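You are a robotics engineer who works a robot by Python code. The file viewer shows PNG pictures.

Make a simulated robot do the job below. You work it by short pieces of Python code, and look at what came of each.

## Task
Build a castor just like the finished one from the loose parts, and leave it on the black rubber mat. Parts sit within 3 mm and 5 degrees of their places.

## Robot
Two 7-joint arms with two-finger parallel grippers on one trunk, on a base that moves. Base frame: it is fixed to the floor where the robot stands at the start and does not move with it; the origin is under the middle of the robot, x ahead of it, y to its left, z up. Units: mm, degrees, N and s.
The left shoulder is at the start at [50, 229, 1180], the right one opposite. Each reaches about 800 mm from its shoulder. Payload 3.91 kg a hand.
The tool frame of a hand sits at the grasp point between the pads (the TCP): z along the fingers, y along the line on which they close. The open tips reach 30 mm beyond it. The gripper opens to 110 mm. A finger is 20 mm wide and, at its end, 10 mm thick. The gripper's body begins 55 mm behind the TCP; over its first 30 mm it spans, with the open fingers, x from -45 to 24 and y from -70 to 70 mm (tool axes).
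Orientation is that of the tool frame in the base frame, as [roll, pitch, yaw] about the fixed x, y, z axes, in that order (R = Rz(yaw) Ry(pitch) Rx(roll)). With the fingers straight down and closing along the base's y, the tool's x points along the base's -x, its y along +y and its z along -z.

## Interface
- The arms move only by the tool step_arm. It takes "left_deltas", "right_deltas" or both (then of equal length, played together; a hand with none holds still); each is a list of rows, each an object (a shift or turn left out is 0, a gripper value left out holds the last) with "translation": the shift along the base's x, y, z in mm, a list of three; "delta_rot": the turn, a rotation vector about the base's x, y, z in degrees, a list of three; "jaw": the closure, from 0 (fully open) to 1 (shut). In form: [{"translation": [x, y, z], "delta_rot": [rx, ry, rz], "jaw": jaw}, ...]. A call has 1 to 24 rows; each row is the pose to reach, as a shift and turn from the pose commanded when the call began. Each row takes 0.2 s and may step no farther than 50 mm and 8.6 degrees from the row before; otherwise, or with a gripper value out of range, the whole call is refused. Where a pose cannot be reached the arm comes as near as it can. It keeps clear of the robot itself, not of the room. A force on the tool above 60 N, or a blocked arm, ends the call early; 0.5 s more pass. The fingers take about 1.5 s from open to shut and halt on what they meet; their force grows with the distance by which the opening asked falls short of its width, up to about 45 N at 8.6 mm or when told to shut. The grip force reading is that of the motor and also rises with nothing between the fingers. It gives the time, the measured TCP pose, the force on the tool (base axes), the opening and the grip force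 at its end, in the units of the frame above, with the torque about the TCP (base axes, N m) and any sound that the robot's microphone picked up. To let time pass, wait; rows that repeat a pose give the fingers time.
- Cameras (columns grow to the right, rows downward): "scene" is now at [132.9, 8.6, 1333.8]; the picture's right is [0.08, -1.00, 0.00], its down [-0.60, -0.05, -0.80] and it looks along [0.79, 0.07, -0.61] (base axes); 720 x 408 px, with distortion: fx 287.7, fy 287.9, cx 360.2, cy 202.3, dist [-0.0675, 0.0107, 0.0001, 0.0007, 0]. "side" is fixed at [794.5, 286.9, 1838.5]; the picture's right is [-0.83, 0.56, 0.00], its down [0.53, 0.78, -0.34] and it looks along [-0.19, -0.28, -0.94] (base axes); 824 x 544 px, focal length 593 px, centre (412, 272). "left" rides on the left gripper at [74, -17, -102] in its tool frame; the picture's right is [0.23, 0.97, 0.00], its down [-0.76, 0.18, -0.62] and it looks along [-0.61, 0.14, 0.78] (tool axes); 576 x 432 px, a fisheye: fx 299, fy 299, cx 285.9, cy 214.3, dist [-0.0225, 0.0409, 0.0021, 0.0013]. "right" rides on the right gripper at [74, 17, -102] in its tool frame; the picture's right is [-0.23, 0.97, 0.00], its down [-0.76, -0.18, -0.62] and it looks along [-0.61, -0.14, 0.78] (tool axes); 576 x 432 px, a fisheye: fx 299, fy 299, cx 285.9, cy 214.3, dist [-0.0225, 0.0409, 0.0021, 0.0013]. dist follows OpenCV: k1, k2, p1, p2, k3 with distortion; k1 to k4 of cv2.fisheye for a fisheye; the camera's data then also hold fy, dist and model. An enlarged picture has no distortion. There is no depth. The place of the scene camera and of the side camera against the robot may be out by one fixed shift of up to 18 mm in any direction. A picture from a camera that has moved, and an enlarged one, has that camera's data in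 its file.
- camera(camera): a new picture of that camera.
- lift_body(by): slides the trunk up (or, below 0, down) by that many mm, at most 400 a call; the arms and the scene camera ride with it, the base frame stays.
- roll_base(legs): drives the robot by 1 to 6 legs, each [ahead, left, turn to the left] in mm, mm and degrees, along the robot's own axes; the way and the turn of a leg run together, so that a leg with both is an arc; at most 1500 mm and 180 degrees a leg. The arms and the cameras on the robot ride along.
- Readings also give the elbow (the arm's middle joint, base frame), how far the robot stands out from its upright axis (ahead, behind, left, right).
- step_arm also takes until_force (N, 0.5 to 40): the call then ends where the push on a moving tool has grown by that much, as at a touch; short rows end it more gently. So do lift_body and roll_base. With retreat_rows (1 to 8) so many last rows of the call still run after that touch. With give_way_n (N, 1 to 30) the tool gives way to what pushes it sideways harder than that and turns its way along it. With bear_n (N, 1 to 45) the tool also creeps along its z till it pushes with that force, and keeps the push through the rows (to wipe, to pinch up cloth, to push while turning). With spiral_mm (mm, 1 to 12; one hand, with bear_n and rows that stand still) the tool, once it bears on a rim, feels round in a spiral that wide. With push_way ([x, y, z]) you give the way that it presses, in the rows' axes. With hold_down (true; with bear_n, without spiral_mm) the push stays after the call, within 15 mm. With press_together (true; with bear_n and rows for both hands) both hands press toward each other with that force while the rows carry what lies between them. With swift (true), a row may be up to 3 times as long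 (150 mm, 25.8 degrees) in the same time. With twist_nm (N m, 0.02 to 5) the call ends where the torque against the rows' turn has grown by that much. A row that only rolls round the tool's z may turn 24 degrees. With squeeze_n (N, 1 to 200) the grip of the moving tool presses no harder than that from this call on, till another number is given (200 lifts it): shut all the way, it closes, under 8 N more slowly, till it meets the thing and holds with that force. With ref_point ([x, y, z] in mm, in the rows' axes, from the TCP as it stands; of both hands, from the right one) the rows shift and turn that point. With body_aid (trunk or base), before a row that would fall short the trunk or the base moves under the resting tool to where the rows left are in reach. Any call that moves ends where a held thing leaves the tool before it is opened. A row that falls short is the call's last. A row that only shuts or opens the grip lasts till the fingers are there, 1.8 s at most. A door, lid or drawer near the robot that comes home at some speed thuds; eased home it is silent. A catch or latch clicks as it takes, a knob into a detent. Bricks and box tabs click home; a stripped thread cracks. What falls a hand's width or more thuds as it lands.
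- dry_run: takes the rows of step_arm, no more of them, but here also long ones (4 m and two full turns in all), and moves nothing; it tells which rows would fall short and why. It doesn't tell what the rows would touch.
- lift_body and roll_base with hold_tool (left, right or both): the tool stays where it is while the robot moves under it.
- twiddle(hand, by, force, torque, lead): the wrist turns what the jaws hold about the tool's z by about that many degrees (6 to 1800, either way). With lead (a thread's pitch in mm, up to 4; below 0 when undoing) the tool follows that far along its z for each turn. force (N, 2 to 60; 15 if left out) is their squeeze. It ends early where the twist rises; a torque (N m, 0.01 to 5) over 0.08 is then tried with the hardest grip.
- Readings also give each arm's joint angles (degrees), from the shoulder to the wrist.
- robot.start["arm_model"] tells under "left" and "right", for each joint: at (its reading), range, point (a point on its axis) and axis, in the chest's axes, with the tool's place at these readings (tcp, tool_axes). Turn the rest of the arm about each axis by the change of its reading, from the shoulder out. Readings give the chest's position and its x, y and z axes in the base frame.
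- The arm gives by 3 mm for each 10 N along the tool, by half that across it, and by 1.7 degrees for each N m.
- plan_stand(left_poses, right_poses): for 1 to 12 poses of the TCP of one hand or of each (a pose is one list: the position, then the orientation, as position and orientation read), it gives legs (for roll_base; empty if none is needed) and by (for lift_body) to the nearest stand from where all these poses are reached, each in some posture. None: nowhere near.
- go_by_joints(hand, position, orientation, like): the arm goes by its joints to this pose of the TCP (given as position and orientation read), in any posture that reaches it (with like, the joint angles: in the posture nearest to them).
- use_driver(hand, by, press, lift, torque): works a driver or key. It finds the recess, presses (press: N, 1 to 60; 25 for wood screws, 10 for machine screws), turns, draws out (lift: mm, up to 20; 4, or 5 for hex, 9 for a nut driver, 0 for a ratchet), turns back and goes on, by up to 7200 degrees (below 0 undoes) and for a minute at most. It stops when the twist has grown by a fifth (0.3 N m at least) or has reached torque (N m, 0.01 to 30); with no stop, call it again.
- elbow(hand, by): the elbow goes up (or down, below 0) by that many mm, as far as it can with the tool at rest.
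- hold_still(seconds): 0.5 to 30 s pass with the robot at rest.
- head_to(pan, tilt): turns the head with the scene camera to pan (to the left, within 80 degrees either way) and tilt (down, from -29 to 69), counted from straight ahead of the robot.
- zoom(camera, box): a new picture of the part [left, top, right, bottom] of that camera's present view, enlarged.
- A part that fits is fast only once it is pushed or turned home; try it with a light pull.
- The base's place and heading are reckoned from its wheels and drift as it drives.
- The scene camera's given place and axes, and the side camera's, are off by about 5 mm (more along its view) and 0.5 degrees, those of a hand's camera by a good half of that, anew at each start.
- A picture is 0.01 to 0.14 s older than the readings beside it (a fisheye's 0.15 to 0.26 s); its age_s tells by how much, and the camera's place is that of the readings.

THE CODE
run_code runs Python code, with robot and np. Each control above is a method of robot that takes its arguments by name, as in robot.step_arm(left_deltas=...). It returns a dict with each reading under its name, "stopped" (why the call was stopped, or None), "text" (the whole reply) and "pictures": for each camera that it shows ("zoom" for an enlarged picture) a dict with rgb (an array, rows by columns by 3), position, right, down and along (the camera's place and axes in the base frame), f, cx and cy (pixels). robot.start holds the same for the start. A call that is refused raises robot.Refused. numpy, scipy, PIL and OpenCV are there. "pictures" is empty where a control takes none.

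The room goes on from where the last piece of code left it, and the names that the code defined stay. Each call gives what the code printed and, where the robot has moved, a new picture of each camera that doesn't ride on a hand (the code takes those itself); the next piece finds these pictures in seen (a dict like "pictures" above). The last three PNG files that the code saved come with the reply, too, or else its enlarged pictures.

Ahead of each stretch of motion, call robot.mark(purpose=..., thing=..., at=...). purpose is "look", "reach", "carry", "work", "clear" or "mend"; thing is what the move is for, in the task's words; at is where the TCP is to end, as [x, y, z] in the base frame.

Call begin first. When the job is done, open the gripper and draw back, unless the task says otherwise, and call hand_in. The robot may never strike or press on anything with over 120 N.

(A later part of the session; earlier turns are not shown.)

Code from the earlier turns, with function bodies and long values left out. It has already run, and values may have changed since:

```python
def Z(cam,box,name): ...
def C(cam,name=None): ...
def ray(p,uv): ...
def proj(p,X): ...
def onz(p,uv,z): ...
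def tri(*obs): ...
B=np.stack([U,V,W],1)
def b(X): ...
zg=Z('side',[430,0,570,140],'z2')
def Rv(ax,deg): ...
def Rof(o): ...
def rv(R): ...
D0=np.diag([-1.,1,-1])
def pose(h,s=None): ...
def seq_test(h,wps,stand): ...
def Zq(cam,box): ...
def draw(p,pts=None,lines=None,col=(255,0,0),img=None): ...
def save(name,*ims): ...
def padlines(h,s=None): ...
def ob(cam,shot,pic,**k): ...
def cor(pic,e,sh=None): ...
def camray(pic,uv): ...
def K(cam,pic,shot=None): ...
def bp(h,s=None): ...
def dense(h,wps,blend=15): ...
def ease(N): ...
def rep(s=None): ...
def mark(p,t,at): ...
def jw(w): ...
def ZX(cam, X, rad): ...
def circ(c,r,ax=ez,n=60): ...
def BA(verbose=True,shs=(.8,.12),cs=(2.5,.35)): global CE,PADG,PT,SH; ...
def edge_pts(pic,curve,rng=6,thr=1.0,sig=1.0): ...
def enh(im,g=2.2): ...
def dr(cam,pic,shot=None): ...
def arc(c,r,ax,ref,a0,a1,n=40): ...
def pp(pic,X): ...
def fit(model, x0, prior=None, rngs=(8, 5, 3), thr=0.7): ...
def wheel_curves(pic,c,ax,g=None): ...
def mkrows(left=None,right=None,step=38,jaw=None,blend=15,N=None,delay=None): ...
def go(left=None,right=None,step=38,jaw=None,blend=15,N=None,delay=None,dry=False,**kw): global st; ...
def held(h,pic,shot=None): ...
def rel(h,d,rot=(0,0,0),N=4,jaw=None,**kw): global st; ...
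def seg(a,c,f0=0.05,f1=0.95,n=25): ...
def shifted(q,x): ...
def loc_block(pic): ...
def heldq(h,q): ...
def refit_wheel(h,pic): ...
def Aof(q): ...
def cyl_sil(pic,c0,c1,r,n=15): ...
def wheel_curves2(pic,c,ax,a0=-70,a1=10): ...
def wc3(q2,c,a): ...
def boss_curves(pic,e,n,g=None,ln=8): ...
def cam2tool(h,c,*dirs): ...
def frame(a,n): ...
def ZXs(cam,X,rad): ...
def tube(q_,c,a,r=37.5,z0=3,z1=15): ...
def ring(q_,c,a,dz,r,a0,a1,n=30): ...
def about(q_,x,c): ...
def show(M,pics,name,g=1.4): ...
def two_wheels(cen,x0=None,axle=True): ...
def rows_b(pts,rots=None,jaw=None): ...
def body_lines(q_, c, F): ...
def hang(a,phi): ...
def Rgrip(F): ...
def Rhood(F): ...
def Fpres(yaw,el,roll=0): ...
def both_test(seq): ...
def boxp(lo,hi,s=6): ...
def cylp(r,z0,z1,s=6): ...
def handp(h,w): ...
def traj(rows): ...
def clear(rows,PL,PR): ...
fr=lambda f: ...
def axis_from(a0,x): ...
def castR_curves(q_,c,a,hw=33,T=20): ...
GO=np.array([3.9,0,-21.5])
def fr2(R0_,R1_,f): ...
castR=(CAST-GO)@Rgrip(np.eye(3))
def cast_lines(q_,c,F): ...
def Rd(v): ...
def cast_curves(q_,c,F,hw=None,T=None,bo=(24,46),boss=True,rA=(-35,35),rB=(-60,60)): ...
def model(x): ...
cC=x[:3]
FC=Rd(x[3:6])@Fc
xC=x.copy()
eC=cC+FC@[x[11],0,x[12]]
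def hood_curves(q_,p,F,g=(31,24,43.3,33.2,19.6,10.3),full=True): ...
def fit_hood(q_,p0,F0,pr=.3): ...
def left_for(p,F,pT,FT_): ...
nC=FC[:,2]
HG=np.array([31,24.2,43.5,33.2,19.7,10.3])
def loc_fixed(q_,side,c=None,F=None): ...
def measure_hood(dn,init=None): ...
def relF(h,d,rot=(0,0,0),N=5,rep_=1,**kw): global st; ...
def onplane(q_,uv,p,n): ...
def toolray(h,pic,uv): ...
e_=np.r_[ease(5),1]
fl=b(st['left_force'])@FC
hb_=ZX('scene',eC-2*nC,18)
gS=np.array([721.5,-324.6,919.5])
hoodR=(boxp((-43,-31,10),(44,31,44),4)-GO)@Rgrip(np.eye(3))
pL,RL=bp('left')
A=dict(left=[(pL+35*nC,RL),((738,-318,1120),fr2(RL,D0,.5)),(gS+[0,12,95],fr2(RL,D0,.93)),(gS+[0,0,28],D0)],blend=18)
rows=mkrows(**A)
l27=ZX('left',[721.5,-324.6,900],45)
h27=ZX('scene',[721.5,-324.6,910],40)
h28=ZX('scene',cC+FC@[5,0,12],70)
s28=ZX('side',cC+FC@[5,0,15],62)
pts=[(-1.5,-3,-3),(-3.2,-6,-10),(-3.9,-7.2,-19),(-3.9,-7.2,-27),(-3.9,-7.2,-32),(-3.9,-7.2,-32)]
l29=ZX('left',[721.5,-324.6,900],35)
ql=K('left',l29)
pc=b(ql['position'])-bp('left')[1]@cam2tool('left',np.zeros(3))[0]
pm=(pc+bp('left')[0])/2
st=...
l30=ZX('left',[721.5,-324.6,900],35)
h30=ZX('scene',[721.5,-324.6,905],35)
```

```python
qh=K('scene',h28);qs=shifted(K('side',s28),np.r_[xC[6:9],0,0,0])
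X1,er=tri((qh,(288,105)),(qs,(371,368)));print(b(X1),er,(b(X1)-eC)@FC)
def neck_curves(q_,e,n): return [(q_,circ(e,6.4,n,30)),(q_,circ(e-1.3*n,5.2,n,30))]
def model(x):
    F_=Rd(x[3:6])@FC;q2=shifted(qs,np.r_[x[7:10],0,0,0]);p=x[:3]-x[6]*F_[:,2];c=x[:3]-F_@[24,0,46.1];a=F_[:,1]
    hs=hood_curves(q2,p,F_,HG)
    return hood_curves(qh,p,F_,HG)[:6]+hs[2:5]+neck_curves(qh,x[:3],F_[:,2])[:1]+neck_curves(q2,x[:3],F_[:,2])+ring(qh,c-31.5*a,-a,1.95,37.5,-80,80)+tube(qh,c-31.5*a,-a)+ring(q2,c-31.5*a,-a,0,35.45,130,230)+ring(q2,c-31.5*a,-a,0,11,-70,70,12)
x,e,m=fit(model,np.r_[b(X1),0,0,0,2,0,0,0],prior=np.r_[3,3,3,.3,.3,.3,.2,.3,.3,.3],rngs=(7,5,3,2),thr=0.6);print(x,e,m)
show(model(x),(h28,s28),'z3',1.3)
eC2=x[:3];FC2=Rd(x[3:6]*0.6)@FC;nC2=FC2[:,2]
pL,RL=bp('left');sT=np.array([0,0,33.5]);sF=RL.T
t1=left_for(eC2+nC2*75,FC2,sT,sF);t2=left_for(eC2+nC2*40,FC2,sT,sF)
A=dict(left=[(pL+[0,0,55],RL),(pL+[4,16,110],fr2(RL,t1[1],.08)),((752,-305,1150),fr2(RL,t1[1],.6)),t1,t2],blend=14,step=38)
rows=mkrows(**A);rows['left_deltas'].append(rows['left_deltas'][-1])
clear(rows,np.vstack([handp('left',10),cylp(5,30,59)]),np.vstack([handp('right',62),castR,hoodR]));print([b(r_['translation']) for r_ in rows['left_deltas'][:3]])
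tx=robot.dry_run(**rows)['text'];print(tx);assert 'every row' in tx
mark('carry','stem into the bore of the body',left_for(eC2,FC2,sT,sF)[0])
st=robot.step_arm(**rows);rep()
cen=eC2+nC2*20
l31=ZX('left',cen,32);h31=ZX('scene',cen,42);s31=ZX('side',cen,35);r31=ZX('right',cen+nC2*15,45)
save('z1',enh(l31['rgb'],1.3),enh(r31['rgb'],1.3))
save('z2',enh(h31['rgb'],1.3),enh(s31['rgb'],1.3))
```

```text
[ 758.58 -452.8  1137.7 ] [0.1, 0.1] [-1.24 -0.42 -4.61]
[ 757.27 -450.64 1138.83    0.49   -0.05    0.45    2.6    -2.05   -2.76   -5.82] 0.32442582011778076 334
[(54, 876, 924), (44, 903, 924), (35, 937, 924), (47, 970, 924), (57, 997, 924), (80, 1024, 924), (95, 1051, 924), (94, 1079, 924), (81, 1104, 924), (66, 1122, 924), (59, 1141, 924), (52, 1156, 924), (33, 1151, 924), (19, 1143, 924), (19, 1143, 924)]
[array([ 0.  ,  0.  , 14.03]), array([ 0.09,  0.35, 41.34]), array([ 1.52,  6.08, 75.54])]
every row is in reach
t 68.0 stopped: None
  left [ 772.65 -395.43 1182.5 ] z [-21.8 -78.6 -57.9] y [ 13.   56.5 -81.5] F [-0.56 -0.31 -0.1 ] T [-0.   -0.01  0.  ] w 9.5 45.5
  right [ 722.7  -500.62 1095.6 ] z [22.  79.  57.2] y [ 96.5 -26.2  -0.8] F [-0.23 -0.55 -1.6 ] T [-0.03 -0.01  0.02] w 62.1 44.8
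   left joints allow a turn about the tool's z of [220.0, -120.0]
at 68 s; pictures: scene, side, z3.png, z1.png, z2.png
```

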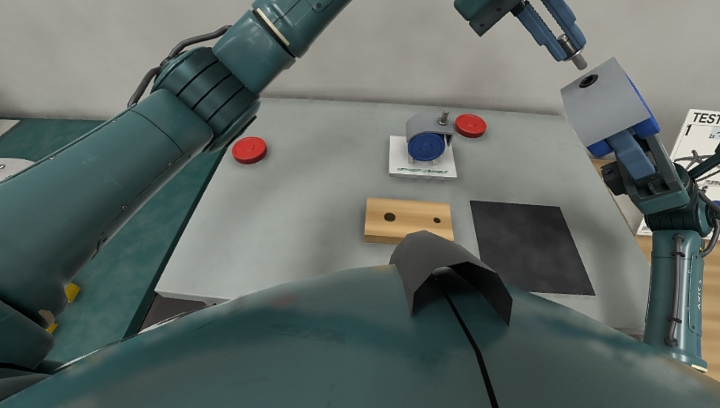

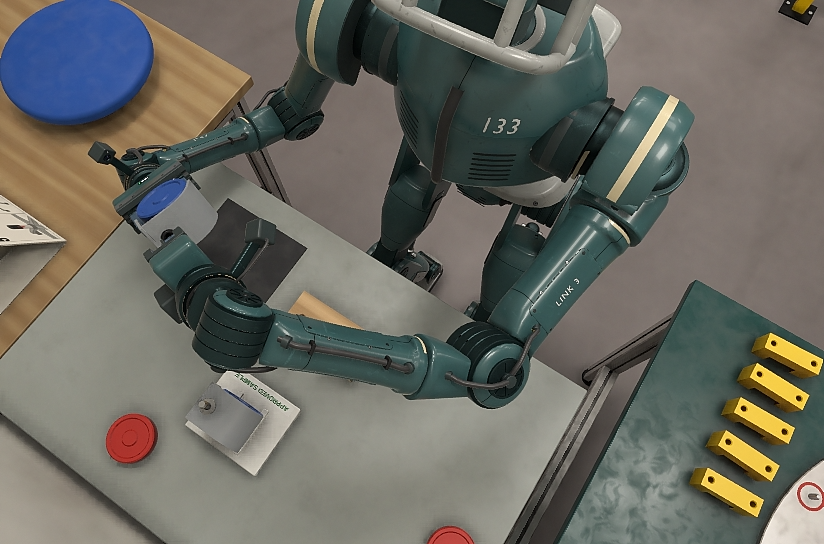

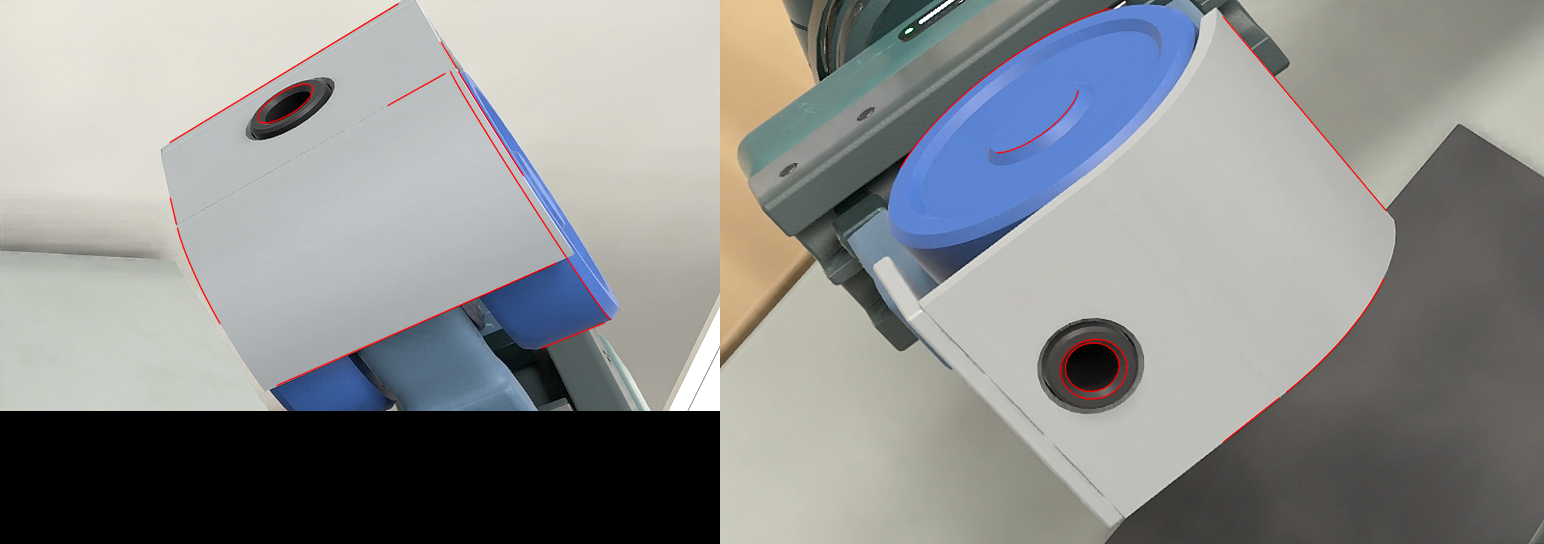

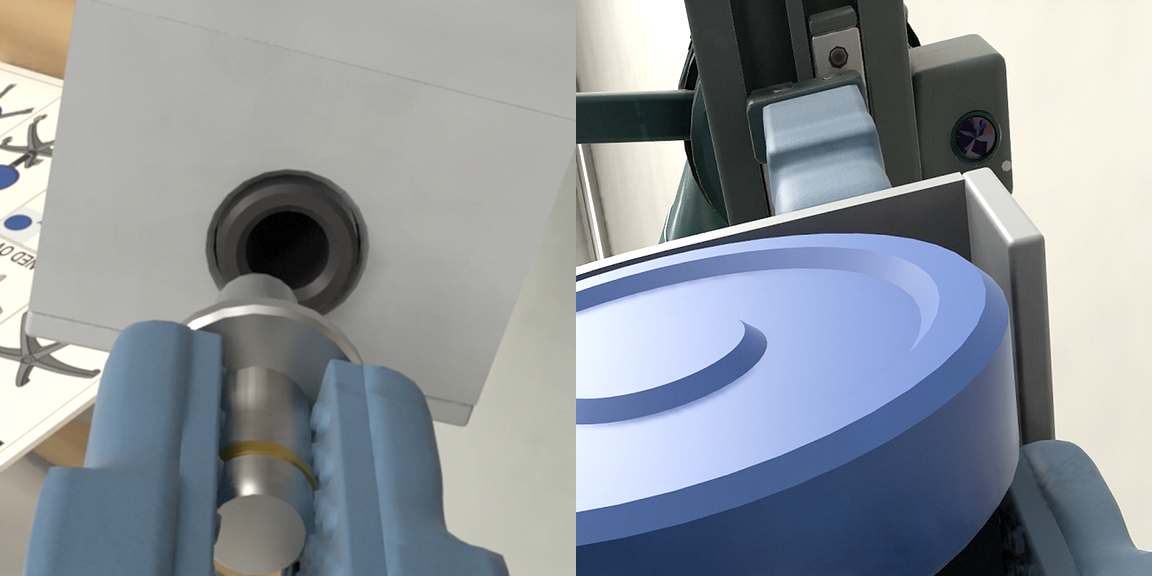

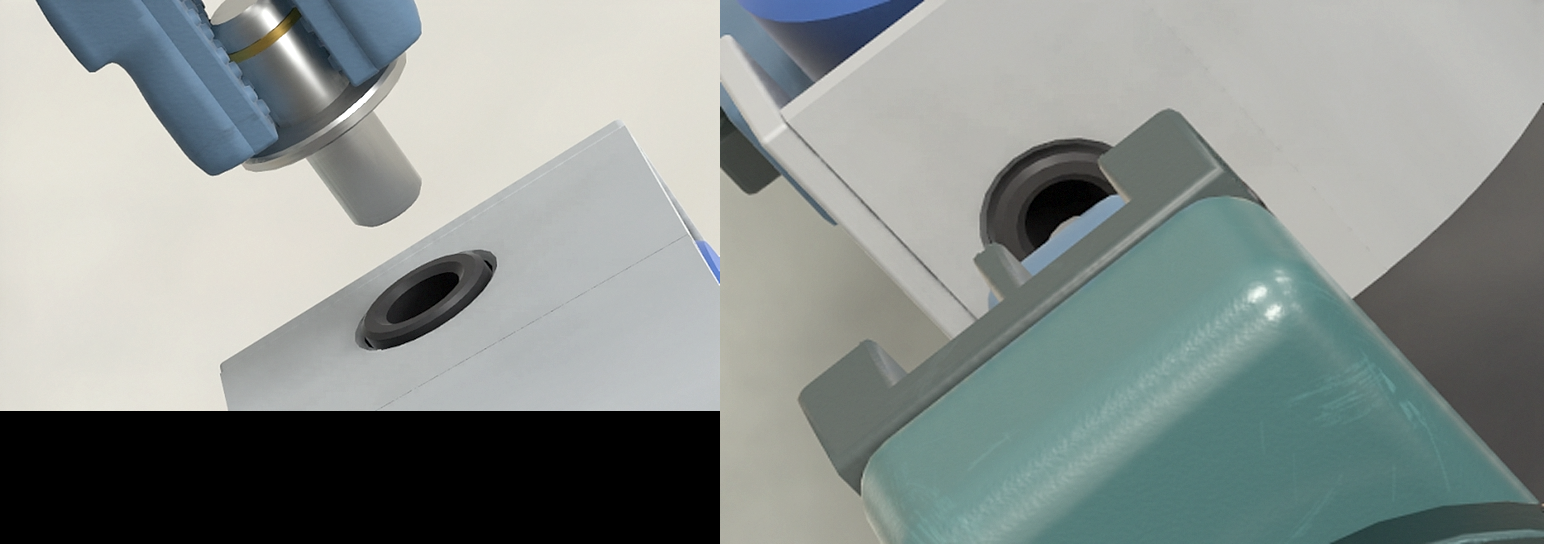

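```python
def stem_curves(q_,p,n,g,left):
    # p: collar bottom centre, n toward the hand; g: shank r, length, collar r, collar t
    ref=b(q_['position'])-p
    cs=cyl_sil(q_,p-(g[1]-(5 if left else 12))*n,p-(g[1]-1.8)*n,g[0],10)+[arc(p-g[1]*n,g[0]-1.2,n,ref,-45,45,12) if not left else arc(p-(g[1]-1.2)*n,g[0],n,ref,-60,60,12),arc(p,g[2],n,ref,-50,50,20),arc(p+g[3]*n,4.3,n,ref,130,230,12)]
    return [(q_,c) for c in cs]
def measure_stem(l,h,eh,el,p0,g0,fixg=False):
    qh=K('scene',h);ql=K('left',l)
    # fixed camera: shift so that the bore matches
    def hm(q_,idx): 
        hc=hood_curves(q_,eC2-2.6*nC2,FC2,HG);return [hc[i] for i in idx]+neck_curves(q_,eC2,nC2)[:1]
    out=[]
    for q_,uv in((qh,eh),(ql,el)):
        d=b(ray(q_,uv));w=eC2-b(q_['position']);out.append(shifted(q_,np.r_[w-d*(w@d),0,0,0]))
    qh,ql=out
    def model(x):
        n=axis_from(nC2,x[3:5]);return stem_curves(qh,x[:3],n,x[5:9],False)+stem_curves(ql,x[:3],n,x[5:9],True)
    if callable(p0): p0=p0(qh,ql)
    x,e,m=fit(model,np.r_[p0,0,0,g0],prior=np.r_[3,3,3,.5,.5,np.ones(4)*(.02 if fixg else .5)],rngs=(10,7,5,3,2),thr=0.6)
    n=axis_from(nC2,x[3:5]);tip=x[:3]-x[6]*n
    print('tip rel bore',(tip-eC2)@FC2,'axis',np.degrees(n@FC2)[:2],'g',x[5:9],round(e,2),m)
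    show(model(x)+hm(qh,(1,3,5))+hm(ql,(1,3,5)),(l,h),'z1',1.3);return x,(tip-eC2)@FC2,n
def p0f(qh,ql):
    t,e=tri((qh,(388,199)),(ql,(256,306)));u,e2=tri((qh,(232,10)),(ql,(259,534)));print((b(t)-eC2)@FC2,e,(b(u)-eC2)@FC2,e2);return b(u)-24.3*nC2
xS,tip,nS=measure_stem(l31,h31,(421,296),(287,247),p0f,[4.9,19,11.3,24.3])
```

```text
[-0.32 -4.05 19.77] [0.1, 0.1] [ 1.52 -2.97 63.53] [0.7, 0.7]
tip rel bore [ 5.74 -2.59 14.78] axis [-4.81 -1.66] g [ 4.46 24.86 12.27 24.59] 0.28 102
at 68 s; pictures: z1.png
```

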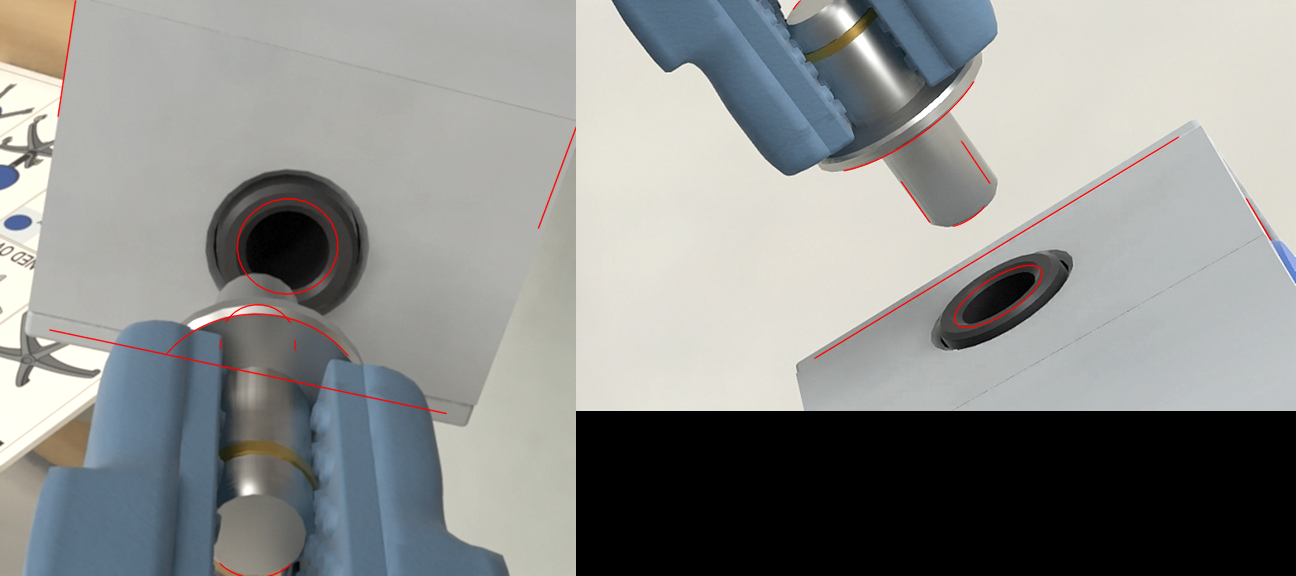

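```python
def stem_curves(q_,p,n,g,left):
    ref=b(q_['position'])-p
    cs=cyl_sil(q_,p-(g[1]-(3 if left else 10))*n,p-(g[1]-1.8)*n,g[0],4 if left else 10)+[arc(p-g[1]*n,g[0]-1.2,n,ref,-45,45,12) if not left else arc(p-(g[1]-1.2)*n,g[0],n,ref,-70,70,20),arc(p+.4*n,g[2],n,ref,-40,40,20)]
    if left: cs.append(arc(p+g[3]*n,4.3,n,ref,-80,80,20))
    return [(q_,c) for c in cs]
def measure_stem(l,h,eh,el,tip0,g0,fixg=False):
    qh=K('scene',h);ql=K('left',l)
    def hm(q_,idx): 
        hc=hood_curves(q_,eC2-2.6*nC2,FC2,HG);return [hc[i] for i in idx]+neck_curves(q_,eC2,nC2)[:1]
    out=[]
    for q_,uv in((qh,eh),(ql,el)):
        d=b(ray(q_,uv));w=eC2-b(q_['position']);out.append(shifted(q_,np.r_[w-d*(w@d),0,0,0]))
    qh,ql=out
    def model(x):
        n=axis_from(nC2,x[3:5]);p=x[:3]+x[6]*n;return stem_curves(qh,p,n,x[5:9],False)+stem_curves(ql,p,n,x[5:9],True)
    x,e,m=fit(model,np.r_[eC2+FC2@tip0,0,0,g0],prior=np.r_[1,1,1,.3,.3,np.ones(4)*(.02 if fixg else .15)],rngs=(6,5,3,2),thr=0.6)
    n=axis_from(nC2,x[3:5]);tip=x[:3]
    print('tip rel bore',(tip-eC2)@FC2,'axis',np.degrees(n@FC2)[:2],'g',x[5:9],round(e,2),m)
    show(model(x)+hm(qh,(1,3,5))+hm(ql,(1,3,5)),(l,h),'z1',1.3);return x,(tip-eC2)@FC2,n
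xS,tip,nS=measure_stem(l31,h31,(421,296.5),(287,247),np.array([-.3,-4,19]),[4.9,20,11.3,24.3])
print(np.degrees(-bp('left')[1][:,2]@FC2))
```

```text
tip rel bore [ 1.01 -3.66 17.51] axis [-1.61 -0.13] g [ 4.93 22.2  11.36 24.33] 0.38 97
[ 0.51 -0.37 57.29]
at 68 s; pictures: z1.png
```

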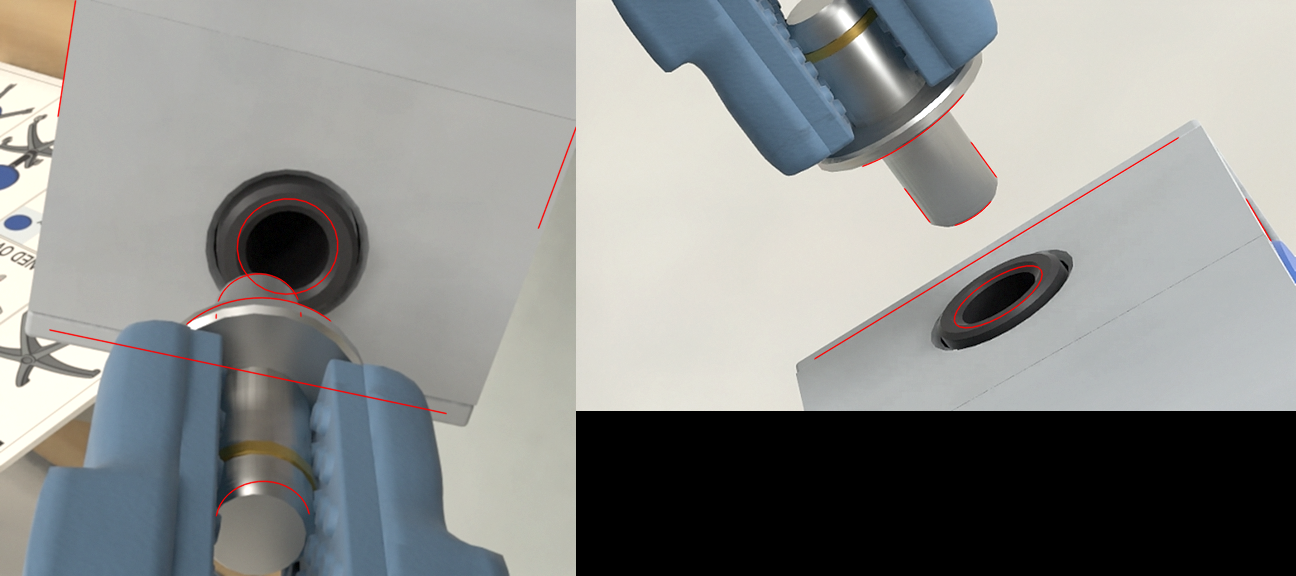

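```python
FC=FC2;nC=nC2
relF('left',[-0.7,3.7,-14],N=4)
cen=eC2+nC2*14
l32=ZX('left',cen,26);h32=ZX('scene',eC2+nC2*10,28)
save('z2',enh(l32['rgb'],1.4),enh(h32['rgb'],1.4))
def find_bore(cam,pic):
    q_=K(cam,pic)
    def md(x):
        q2=shifted(q_,np.r_[x,0,0,0]);ref=b(q_['position'])-eC2
        return [(q2,arc(eC2-2.6*nC2,10.3,nC2,ref,-115,115)),(q2,arc(eC2,6.4,nC2,ref,-80,80))]
    x,e,m=fit(md,np.zeros(3),prior=np.ones(3)*.3,rngs=(22,14,8,4,2));print(x,e,m);return proj(shifted(q_,np.r_[x,0,0,0]),B@eC2)
eh=proj(h32,h31['position']+ray(h31,(421,296.5))*430+(h32['position']-h31['position']));el=find_bore('left',l32);print(eh,el)
xS,tip,nS=measure_stem(l32,h32,eh,el,np.array([0,0,3.5]),[4.93,22,11.3,26.5])
```

```text
t 69.4 stopped: None
  left [ 769.59 -403.36 1170.  ] z [-21.8 -78.6 -57.9] y [ 13.   56.5 -81.5] F [ 0.82 -0.12 -0.8 ] T [0.01 0.01 0.  ] w 9.5 45.0
  right [ 722.7  -500.62 1095.6 ] z [22.  79.  57.2] y [ 96.5 -26.2  -0.8] F [-0.43 -0.26 -1.3 ] T [-0.02  0.02 -0.03] w 62.1 44.8
   left joints allow a turn about the tool's z of [220.0, -120.0]
   F in castor frame L [ 0.83  0.69 -0.38] R [-0.33  0.87 -1.04] T L [0.01 0.   0.01]
[-0.19 -3.4  -1.15] 0.2678542920425836 46
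[415.61 267.57] [302.11 245.97]
tip rel bore [-0.21  0.14  3.44] axis [ 0.44 -0.55] g [ 4.91 21.94 11.3  26.55] 0.35 44
at 69 s; pictures: scene, side, z2.png, z1.png
```

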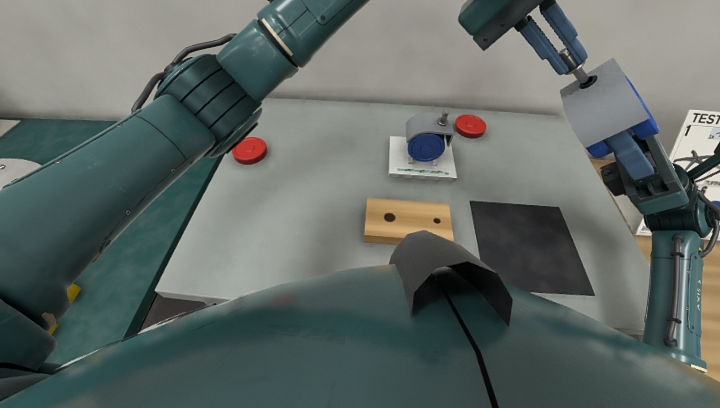

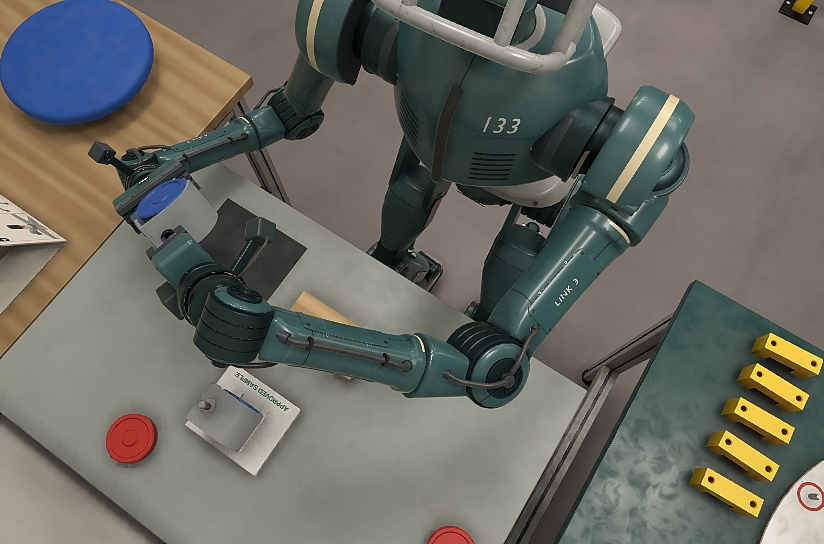

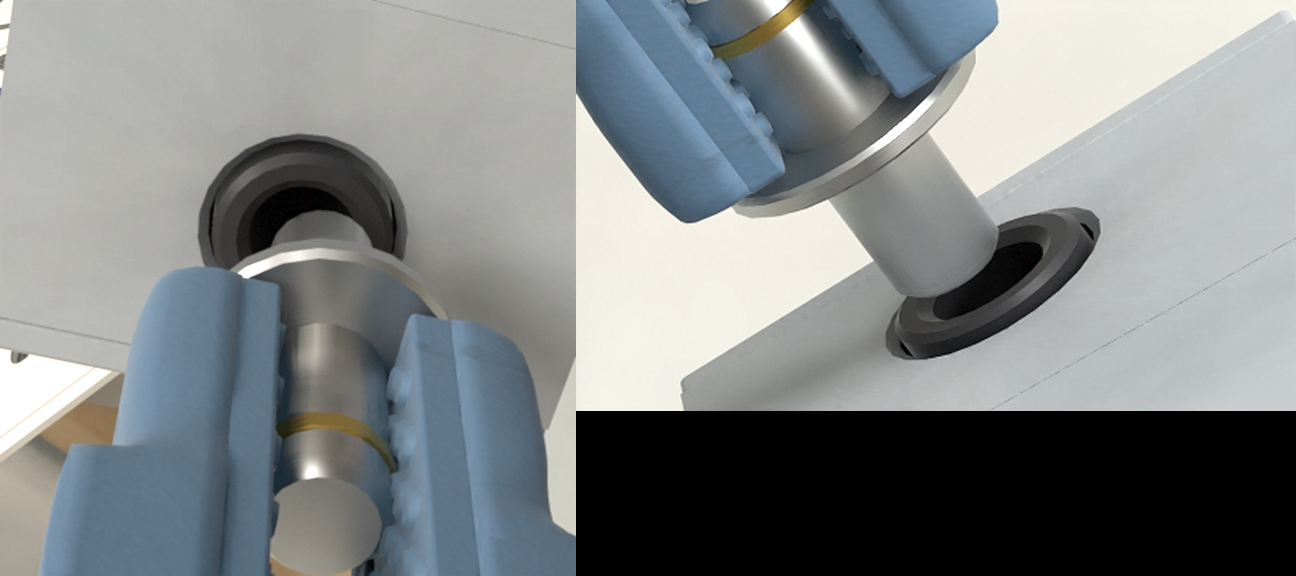

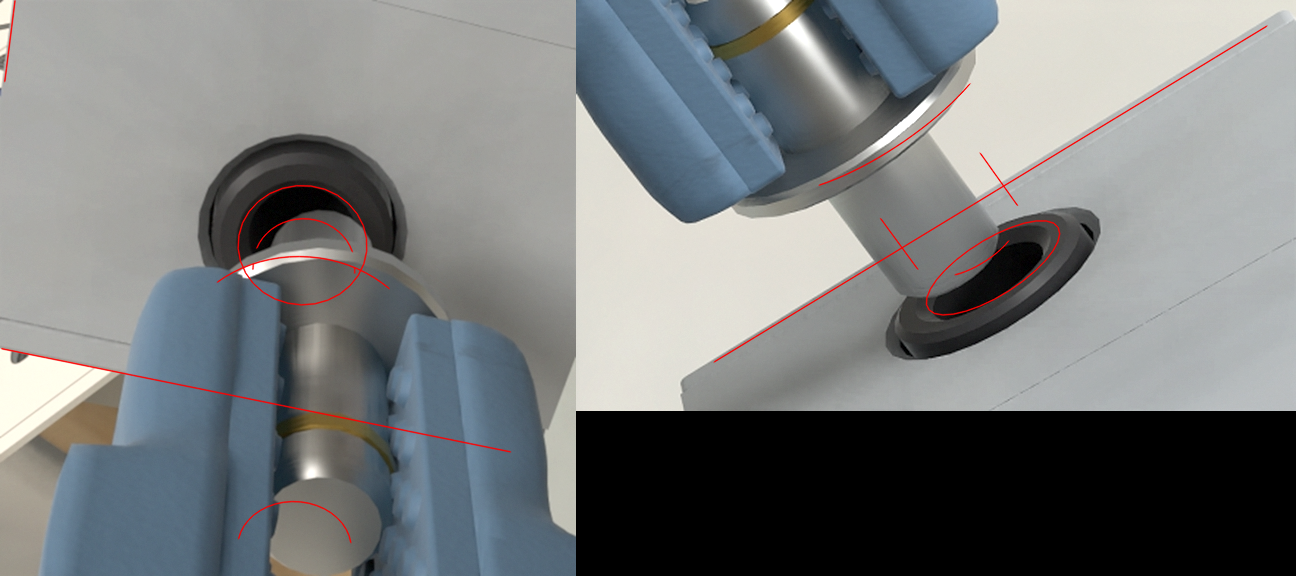

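```python
l33=ZX('left',eC2+nC2*4,14);save('z2',enh(l33['rgb'],2.0))
q_=K('left',l32);d=b(ray(q_,(302,240)));w=eC2-b(q_['position']);q_=shifted(q_,np.r_[w-d*(w@d),0,0,0]);ref=b(q_['position'])-eC2
x,e,m=fit(lambda x:[(shifted(q_,np.r_[x,0,0,0]),arc(eC2-2.2*nC2,10.3,nC2,ref,-110,110))],np.zeros(3),prior=np.ones(3)*.3,rngs=(8,4,2));el=proj(shifted(q_,np.r_[x,0,0,0]),B@eC2);print(x,e,el)
xS,tip,nS=measure_stem(l32,h32,(411,280),el,np.array([0,1.8,3.5]),[4.93,22,11.3,24.3])
```

```text
[ 0.25 -2.28 -1.7 ] 0.22935452382009766 [302.16 244.25]
tip rel bore [-0.93  1.48  3.81] axis [2.16 0.9 ] g [ 4.99 21.11 11.23 24.3 ] 0.27 83
at 69 s; pictures: z2.png, z1.png
```

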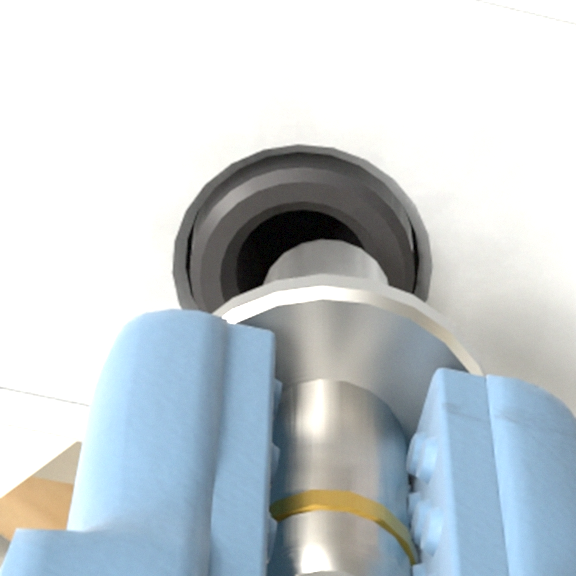

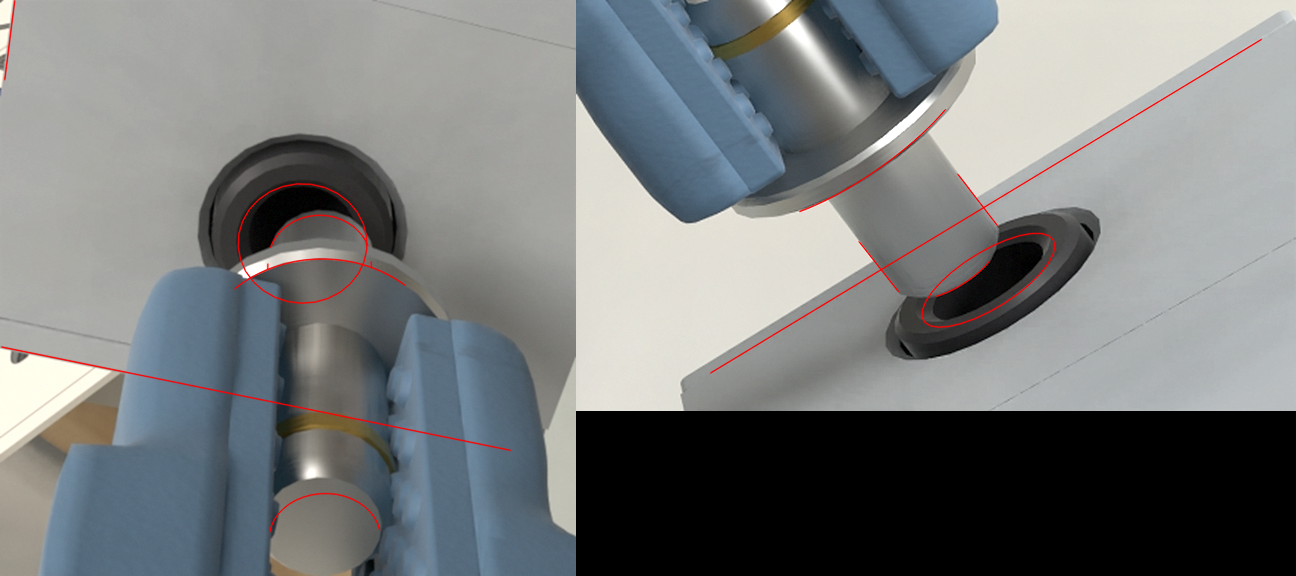

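```python
mark('work','press the stem into the bore',bp('left')[0]-26*nC)
c_=(0.4,-1.3)
pts=[FC@np.array([c_[0],c_[1],z]) for z in(-1,-4,-8,-13,-18,-23,-27,-28)]
st=robot.step_arm(left_deltas=rows_b(pts),until_force=12);rep();print(b(st['left_force'])@FC,b(st['right_force'])@FC,b(st['left_wrist_torque'])@FC)
h34=ZX('scene',eC2+nC2*5,28);l34=ZX('left',eC2+nC2*4,26)
save('z2',enh(l34['rgb'],1.4),enh(h34['rgb'],1.4))
```

```text
t 71.2 stopped: None
  left [ 763.78 -424.22 1156.5 ] z [-21.7 -78.7 -57.8] y [ 12.9  56.4 -81.6] F [2.05 2.61 2.1 ] T [-0.01 -0.02  0.04] w 9.5 45.0
  right [ 723.03 -500.87 1095.4 ] z [21.8 79.1 57.2] y [ 96.5 -26.1  -0.8] F [-1.15 -3.31 -3.7 ] T [-0.01  0.    0.03] w 62.1 44.9
   left joints allow a turn about the tool's z of [220.0, -120.0]
[1.31 0.01 3.71] [-0.24  1.03 -4.99] [-0.   -0.04  0.01]
at 71 s; pictures: scene, side, z2.png
```

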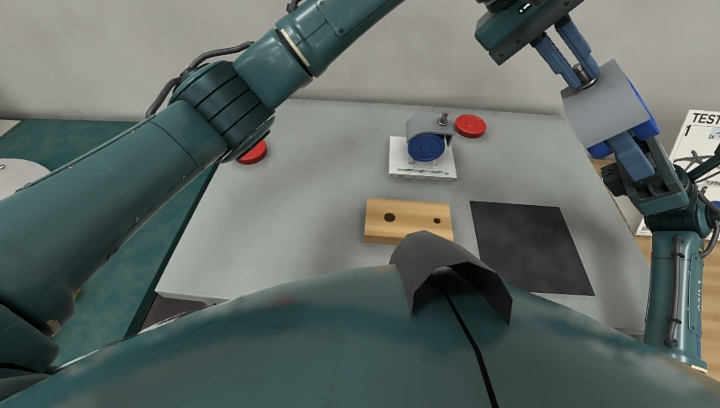

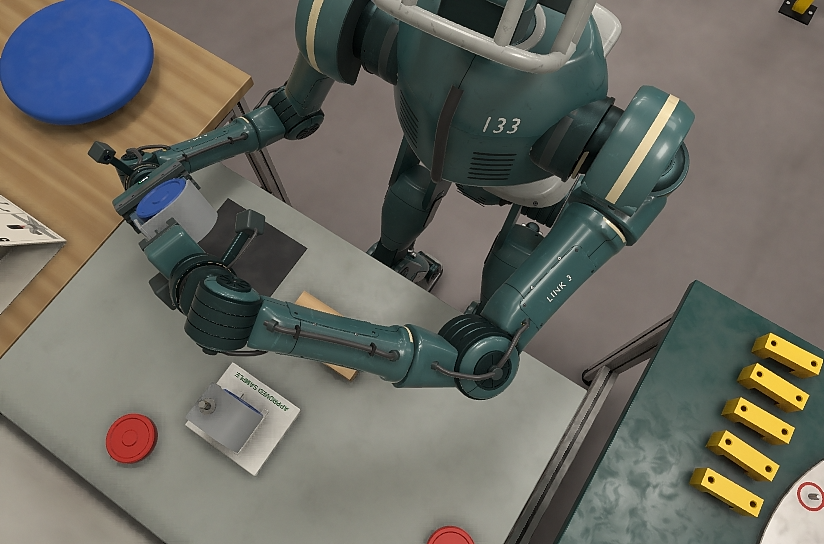

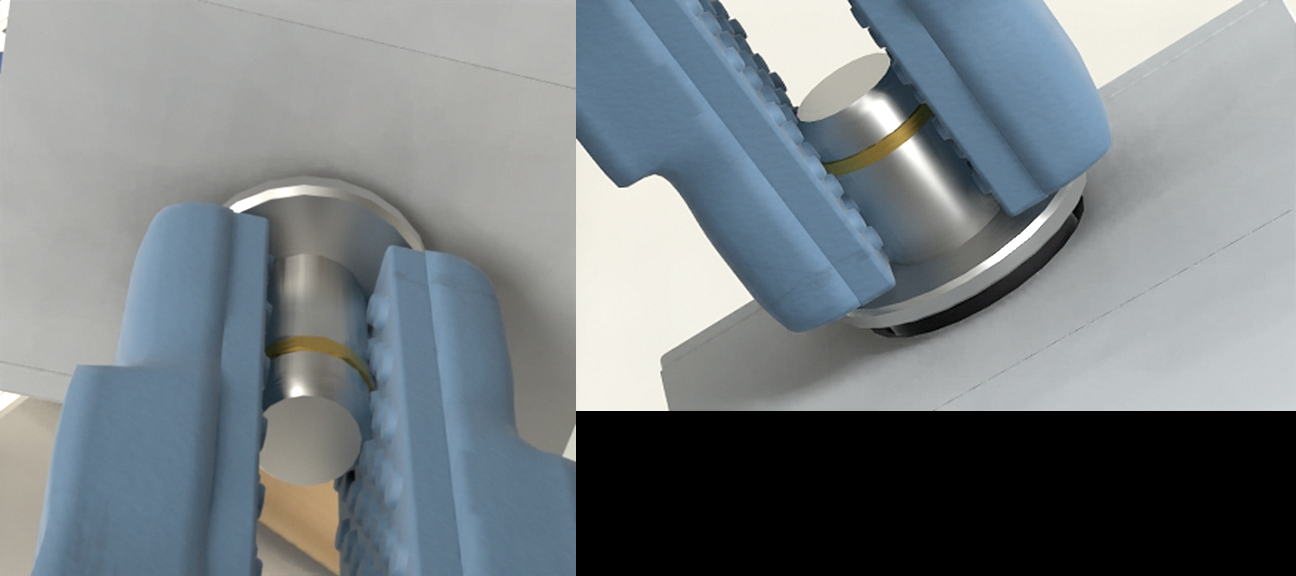

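```python
e_=np.r_[ease(5),1]
st=robot.step_arm(left_deltas=rows_b([-8*nC*f for f in e_]),right_deltas=rows_b([8*nC*f for f in e_]),until_force=28);rep();print(b(st['left_force'])@FC,b(st['right_force'])@FC)
h35=ZX('scene',eC2+nC2*5,28)
if 'heard' in st and st['stopped'] is None:
    f0=(b(st['left_force'])@FC)[2];k=(f0+7)/1.0/2
    mark('work','check the stem with a light pull',bp('left')[0]+3*nC)
    st=robot.step_arm(left_deltas=rows_b([k*nC*f for f in e_]),right_deltas=rows_b([-k*nC*f for f in e_]));rep();print(b(st['left_force'])@FC,b(st['right_force'])@FC)
h36=ZX('scene',eC2+nC2*5,28)
save('z2',enh(h35['rgb'],1.4),enh(h36['rgb'],1.4))
```

```text
t 72.5 stopped: None
  left [ 767.37 -426.03 1155.6 ] z [-21.3 -79.  -57.5] y [ 12.5  56.2 -81.8] F [ 7.62 15.57 11.1 ] T [-0.02  0.04 -0.1 ] w 9.5 44.8
  right [ 724.38 -502.29 1096.  ] z [22.6 78.5 57.6] y [ 96.3 -26.7  -1.3] F [ -6.57 -15.9  -11.9 ] T [ 0.09  0.01 -0.04] w 62.1 45.3
   left joints allow a turn about the tool's z of [220.0, -120.0]
   right joints allow a turn about the tool's z of [300.0, -120.0]
   heard snap
[ 3.38  0.61 20.3 ] [ -2.27   0.   -20.79]
t 73.8 stopped: None
  left [ 765.29 -424.52 1155.4 ] z [-21.3 -78.9 -57.6] y [ 12.8  56.2 -81.7] F [ 0.19 -5.81 -3.9 ] T [-0.11 -0.15  0.24] w 9.5 44.6
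  right [ 723.26 -500.31 1095.9 ] z [21.1 79.  57.5] y [ 96.6 -25.8  -0.1] F [-0.27  6.93  3.1 ] T [ 0.07 -0.09  0.05] w 62.1 44.5
   left joints allow a turn about the tool's z of [220.0, -120.0]
   right joints allow a turn about the tool's z of [300.0, -120.0]
[ 1.68 -0.04 -6.8 ] [-2.02  1.3   7.21]
at 74 s; pictures: scene, side, z2.png
```

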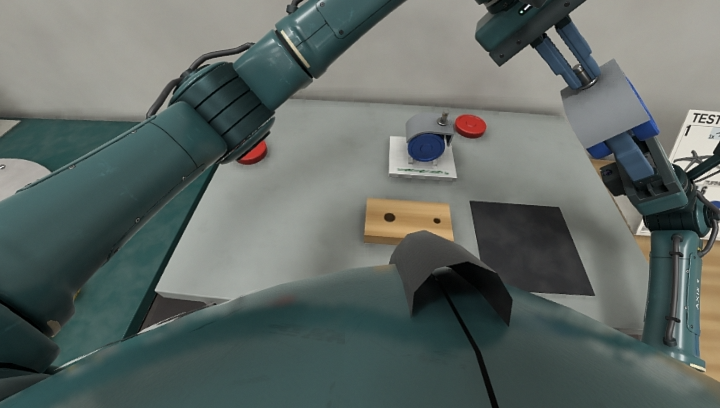

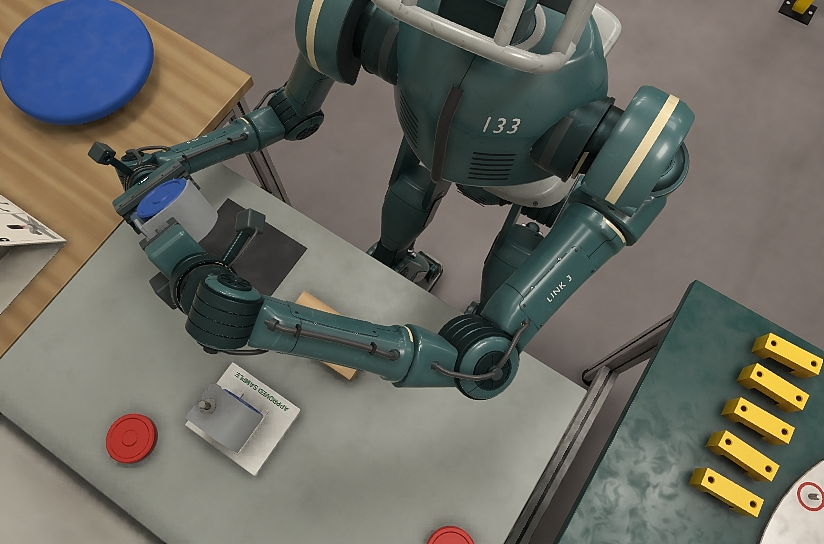

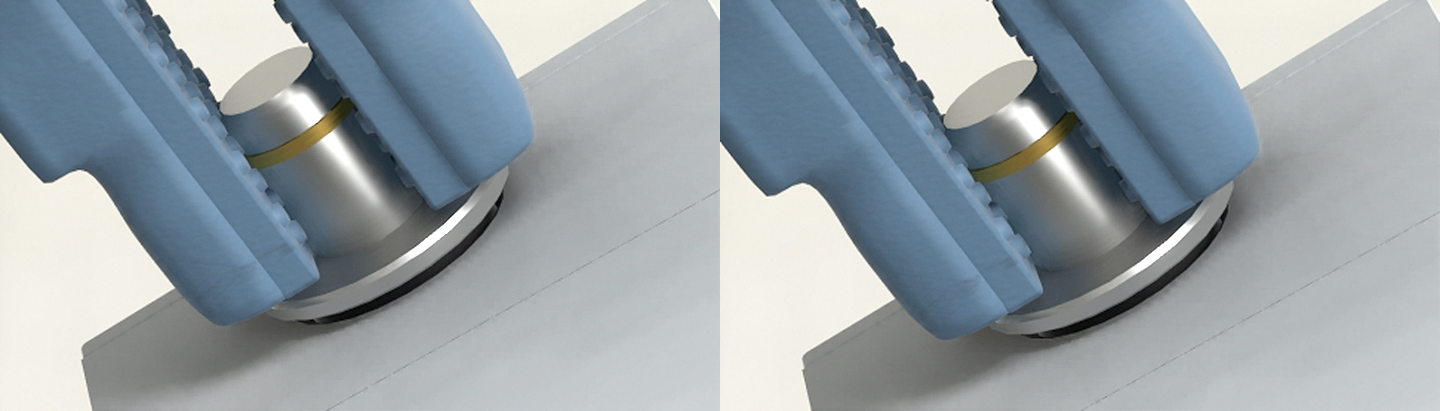

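```python
def boxl(p,R,lo,hi):
    import itertools
    L=[]
    for ax_ in range(3):
        o=[i for i in range(3) if i!=ax_]
        for a,c in itertools.product((0,1),(0,1)):
            u=np.array(lo,float);u[o[0]]=(lo,hi)[a][o[0]];u[o[1]]=(lo,hi)[c][o[1]];v=u.copy();v[ax_]=hi[ax_]
            L.append((p+np.array([u,v])@R.T)@B.T)
    return L
pL,RL=bp('left');pR,RR=bp('right')
sb=ZX('side',pL+RL@[-35,0,-85],60);rb2=ZX('right',pL+RL@[-30,0,-80],60);hb2=ZX('scene',pR+RR@[-25,0,-75],75)
lo,hi=(-50,-21,-112),(-24,21,-70)
save('z1',draw(K('side',sb),lines=boxl(pL,RL,lo,hi),img=enh(sb['rgb'],1.6)),draw(K('right',rb2),lines=boxl(pL,RL,lo,hi),img=enh(rb2['rgb'],1.3)))
save('z2',draw(K('scene',hb2),lines=boxl(pR,RR,lo,hi),img=enh(hb2['rgb'],1.6)),draw(K('side',zg),lines=boxl(*bp('right',robot.start),lo,hi),img=enh(zg['rgb'],1.6)))
```

```text
at 74 s; pictures: z1.png, z2.png
```

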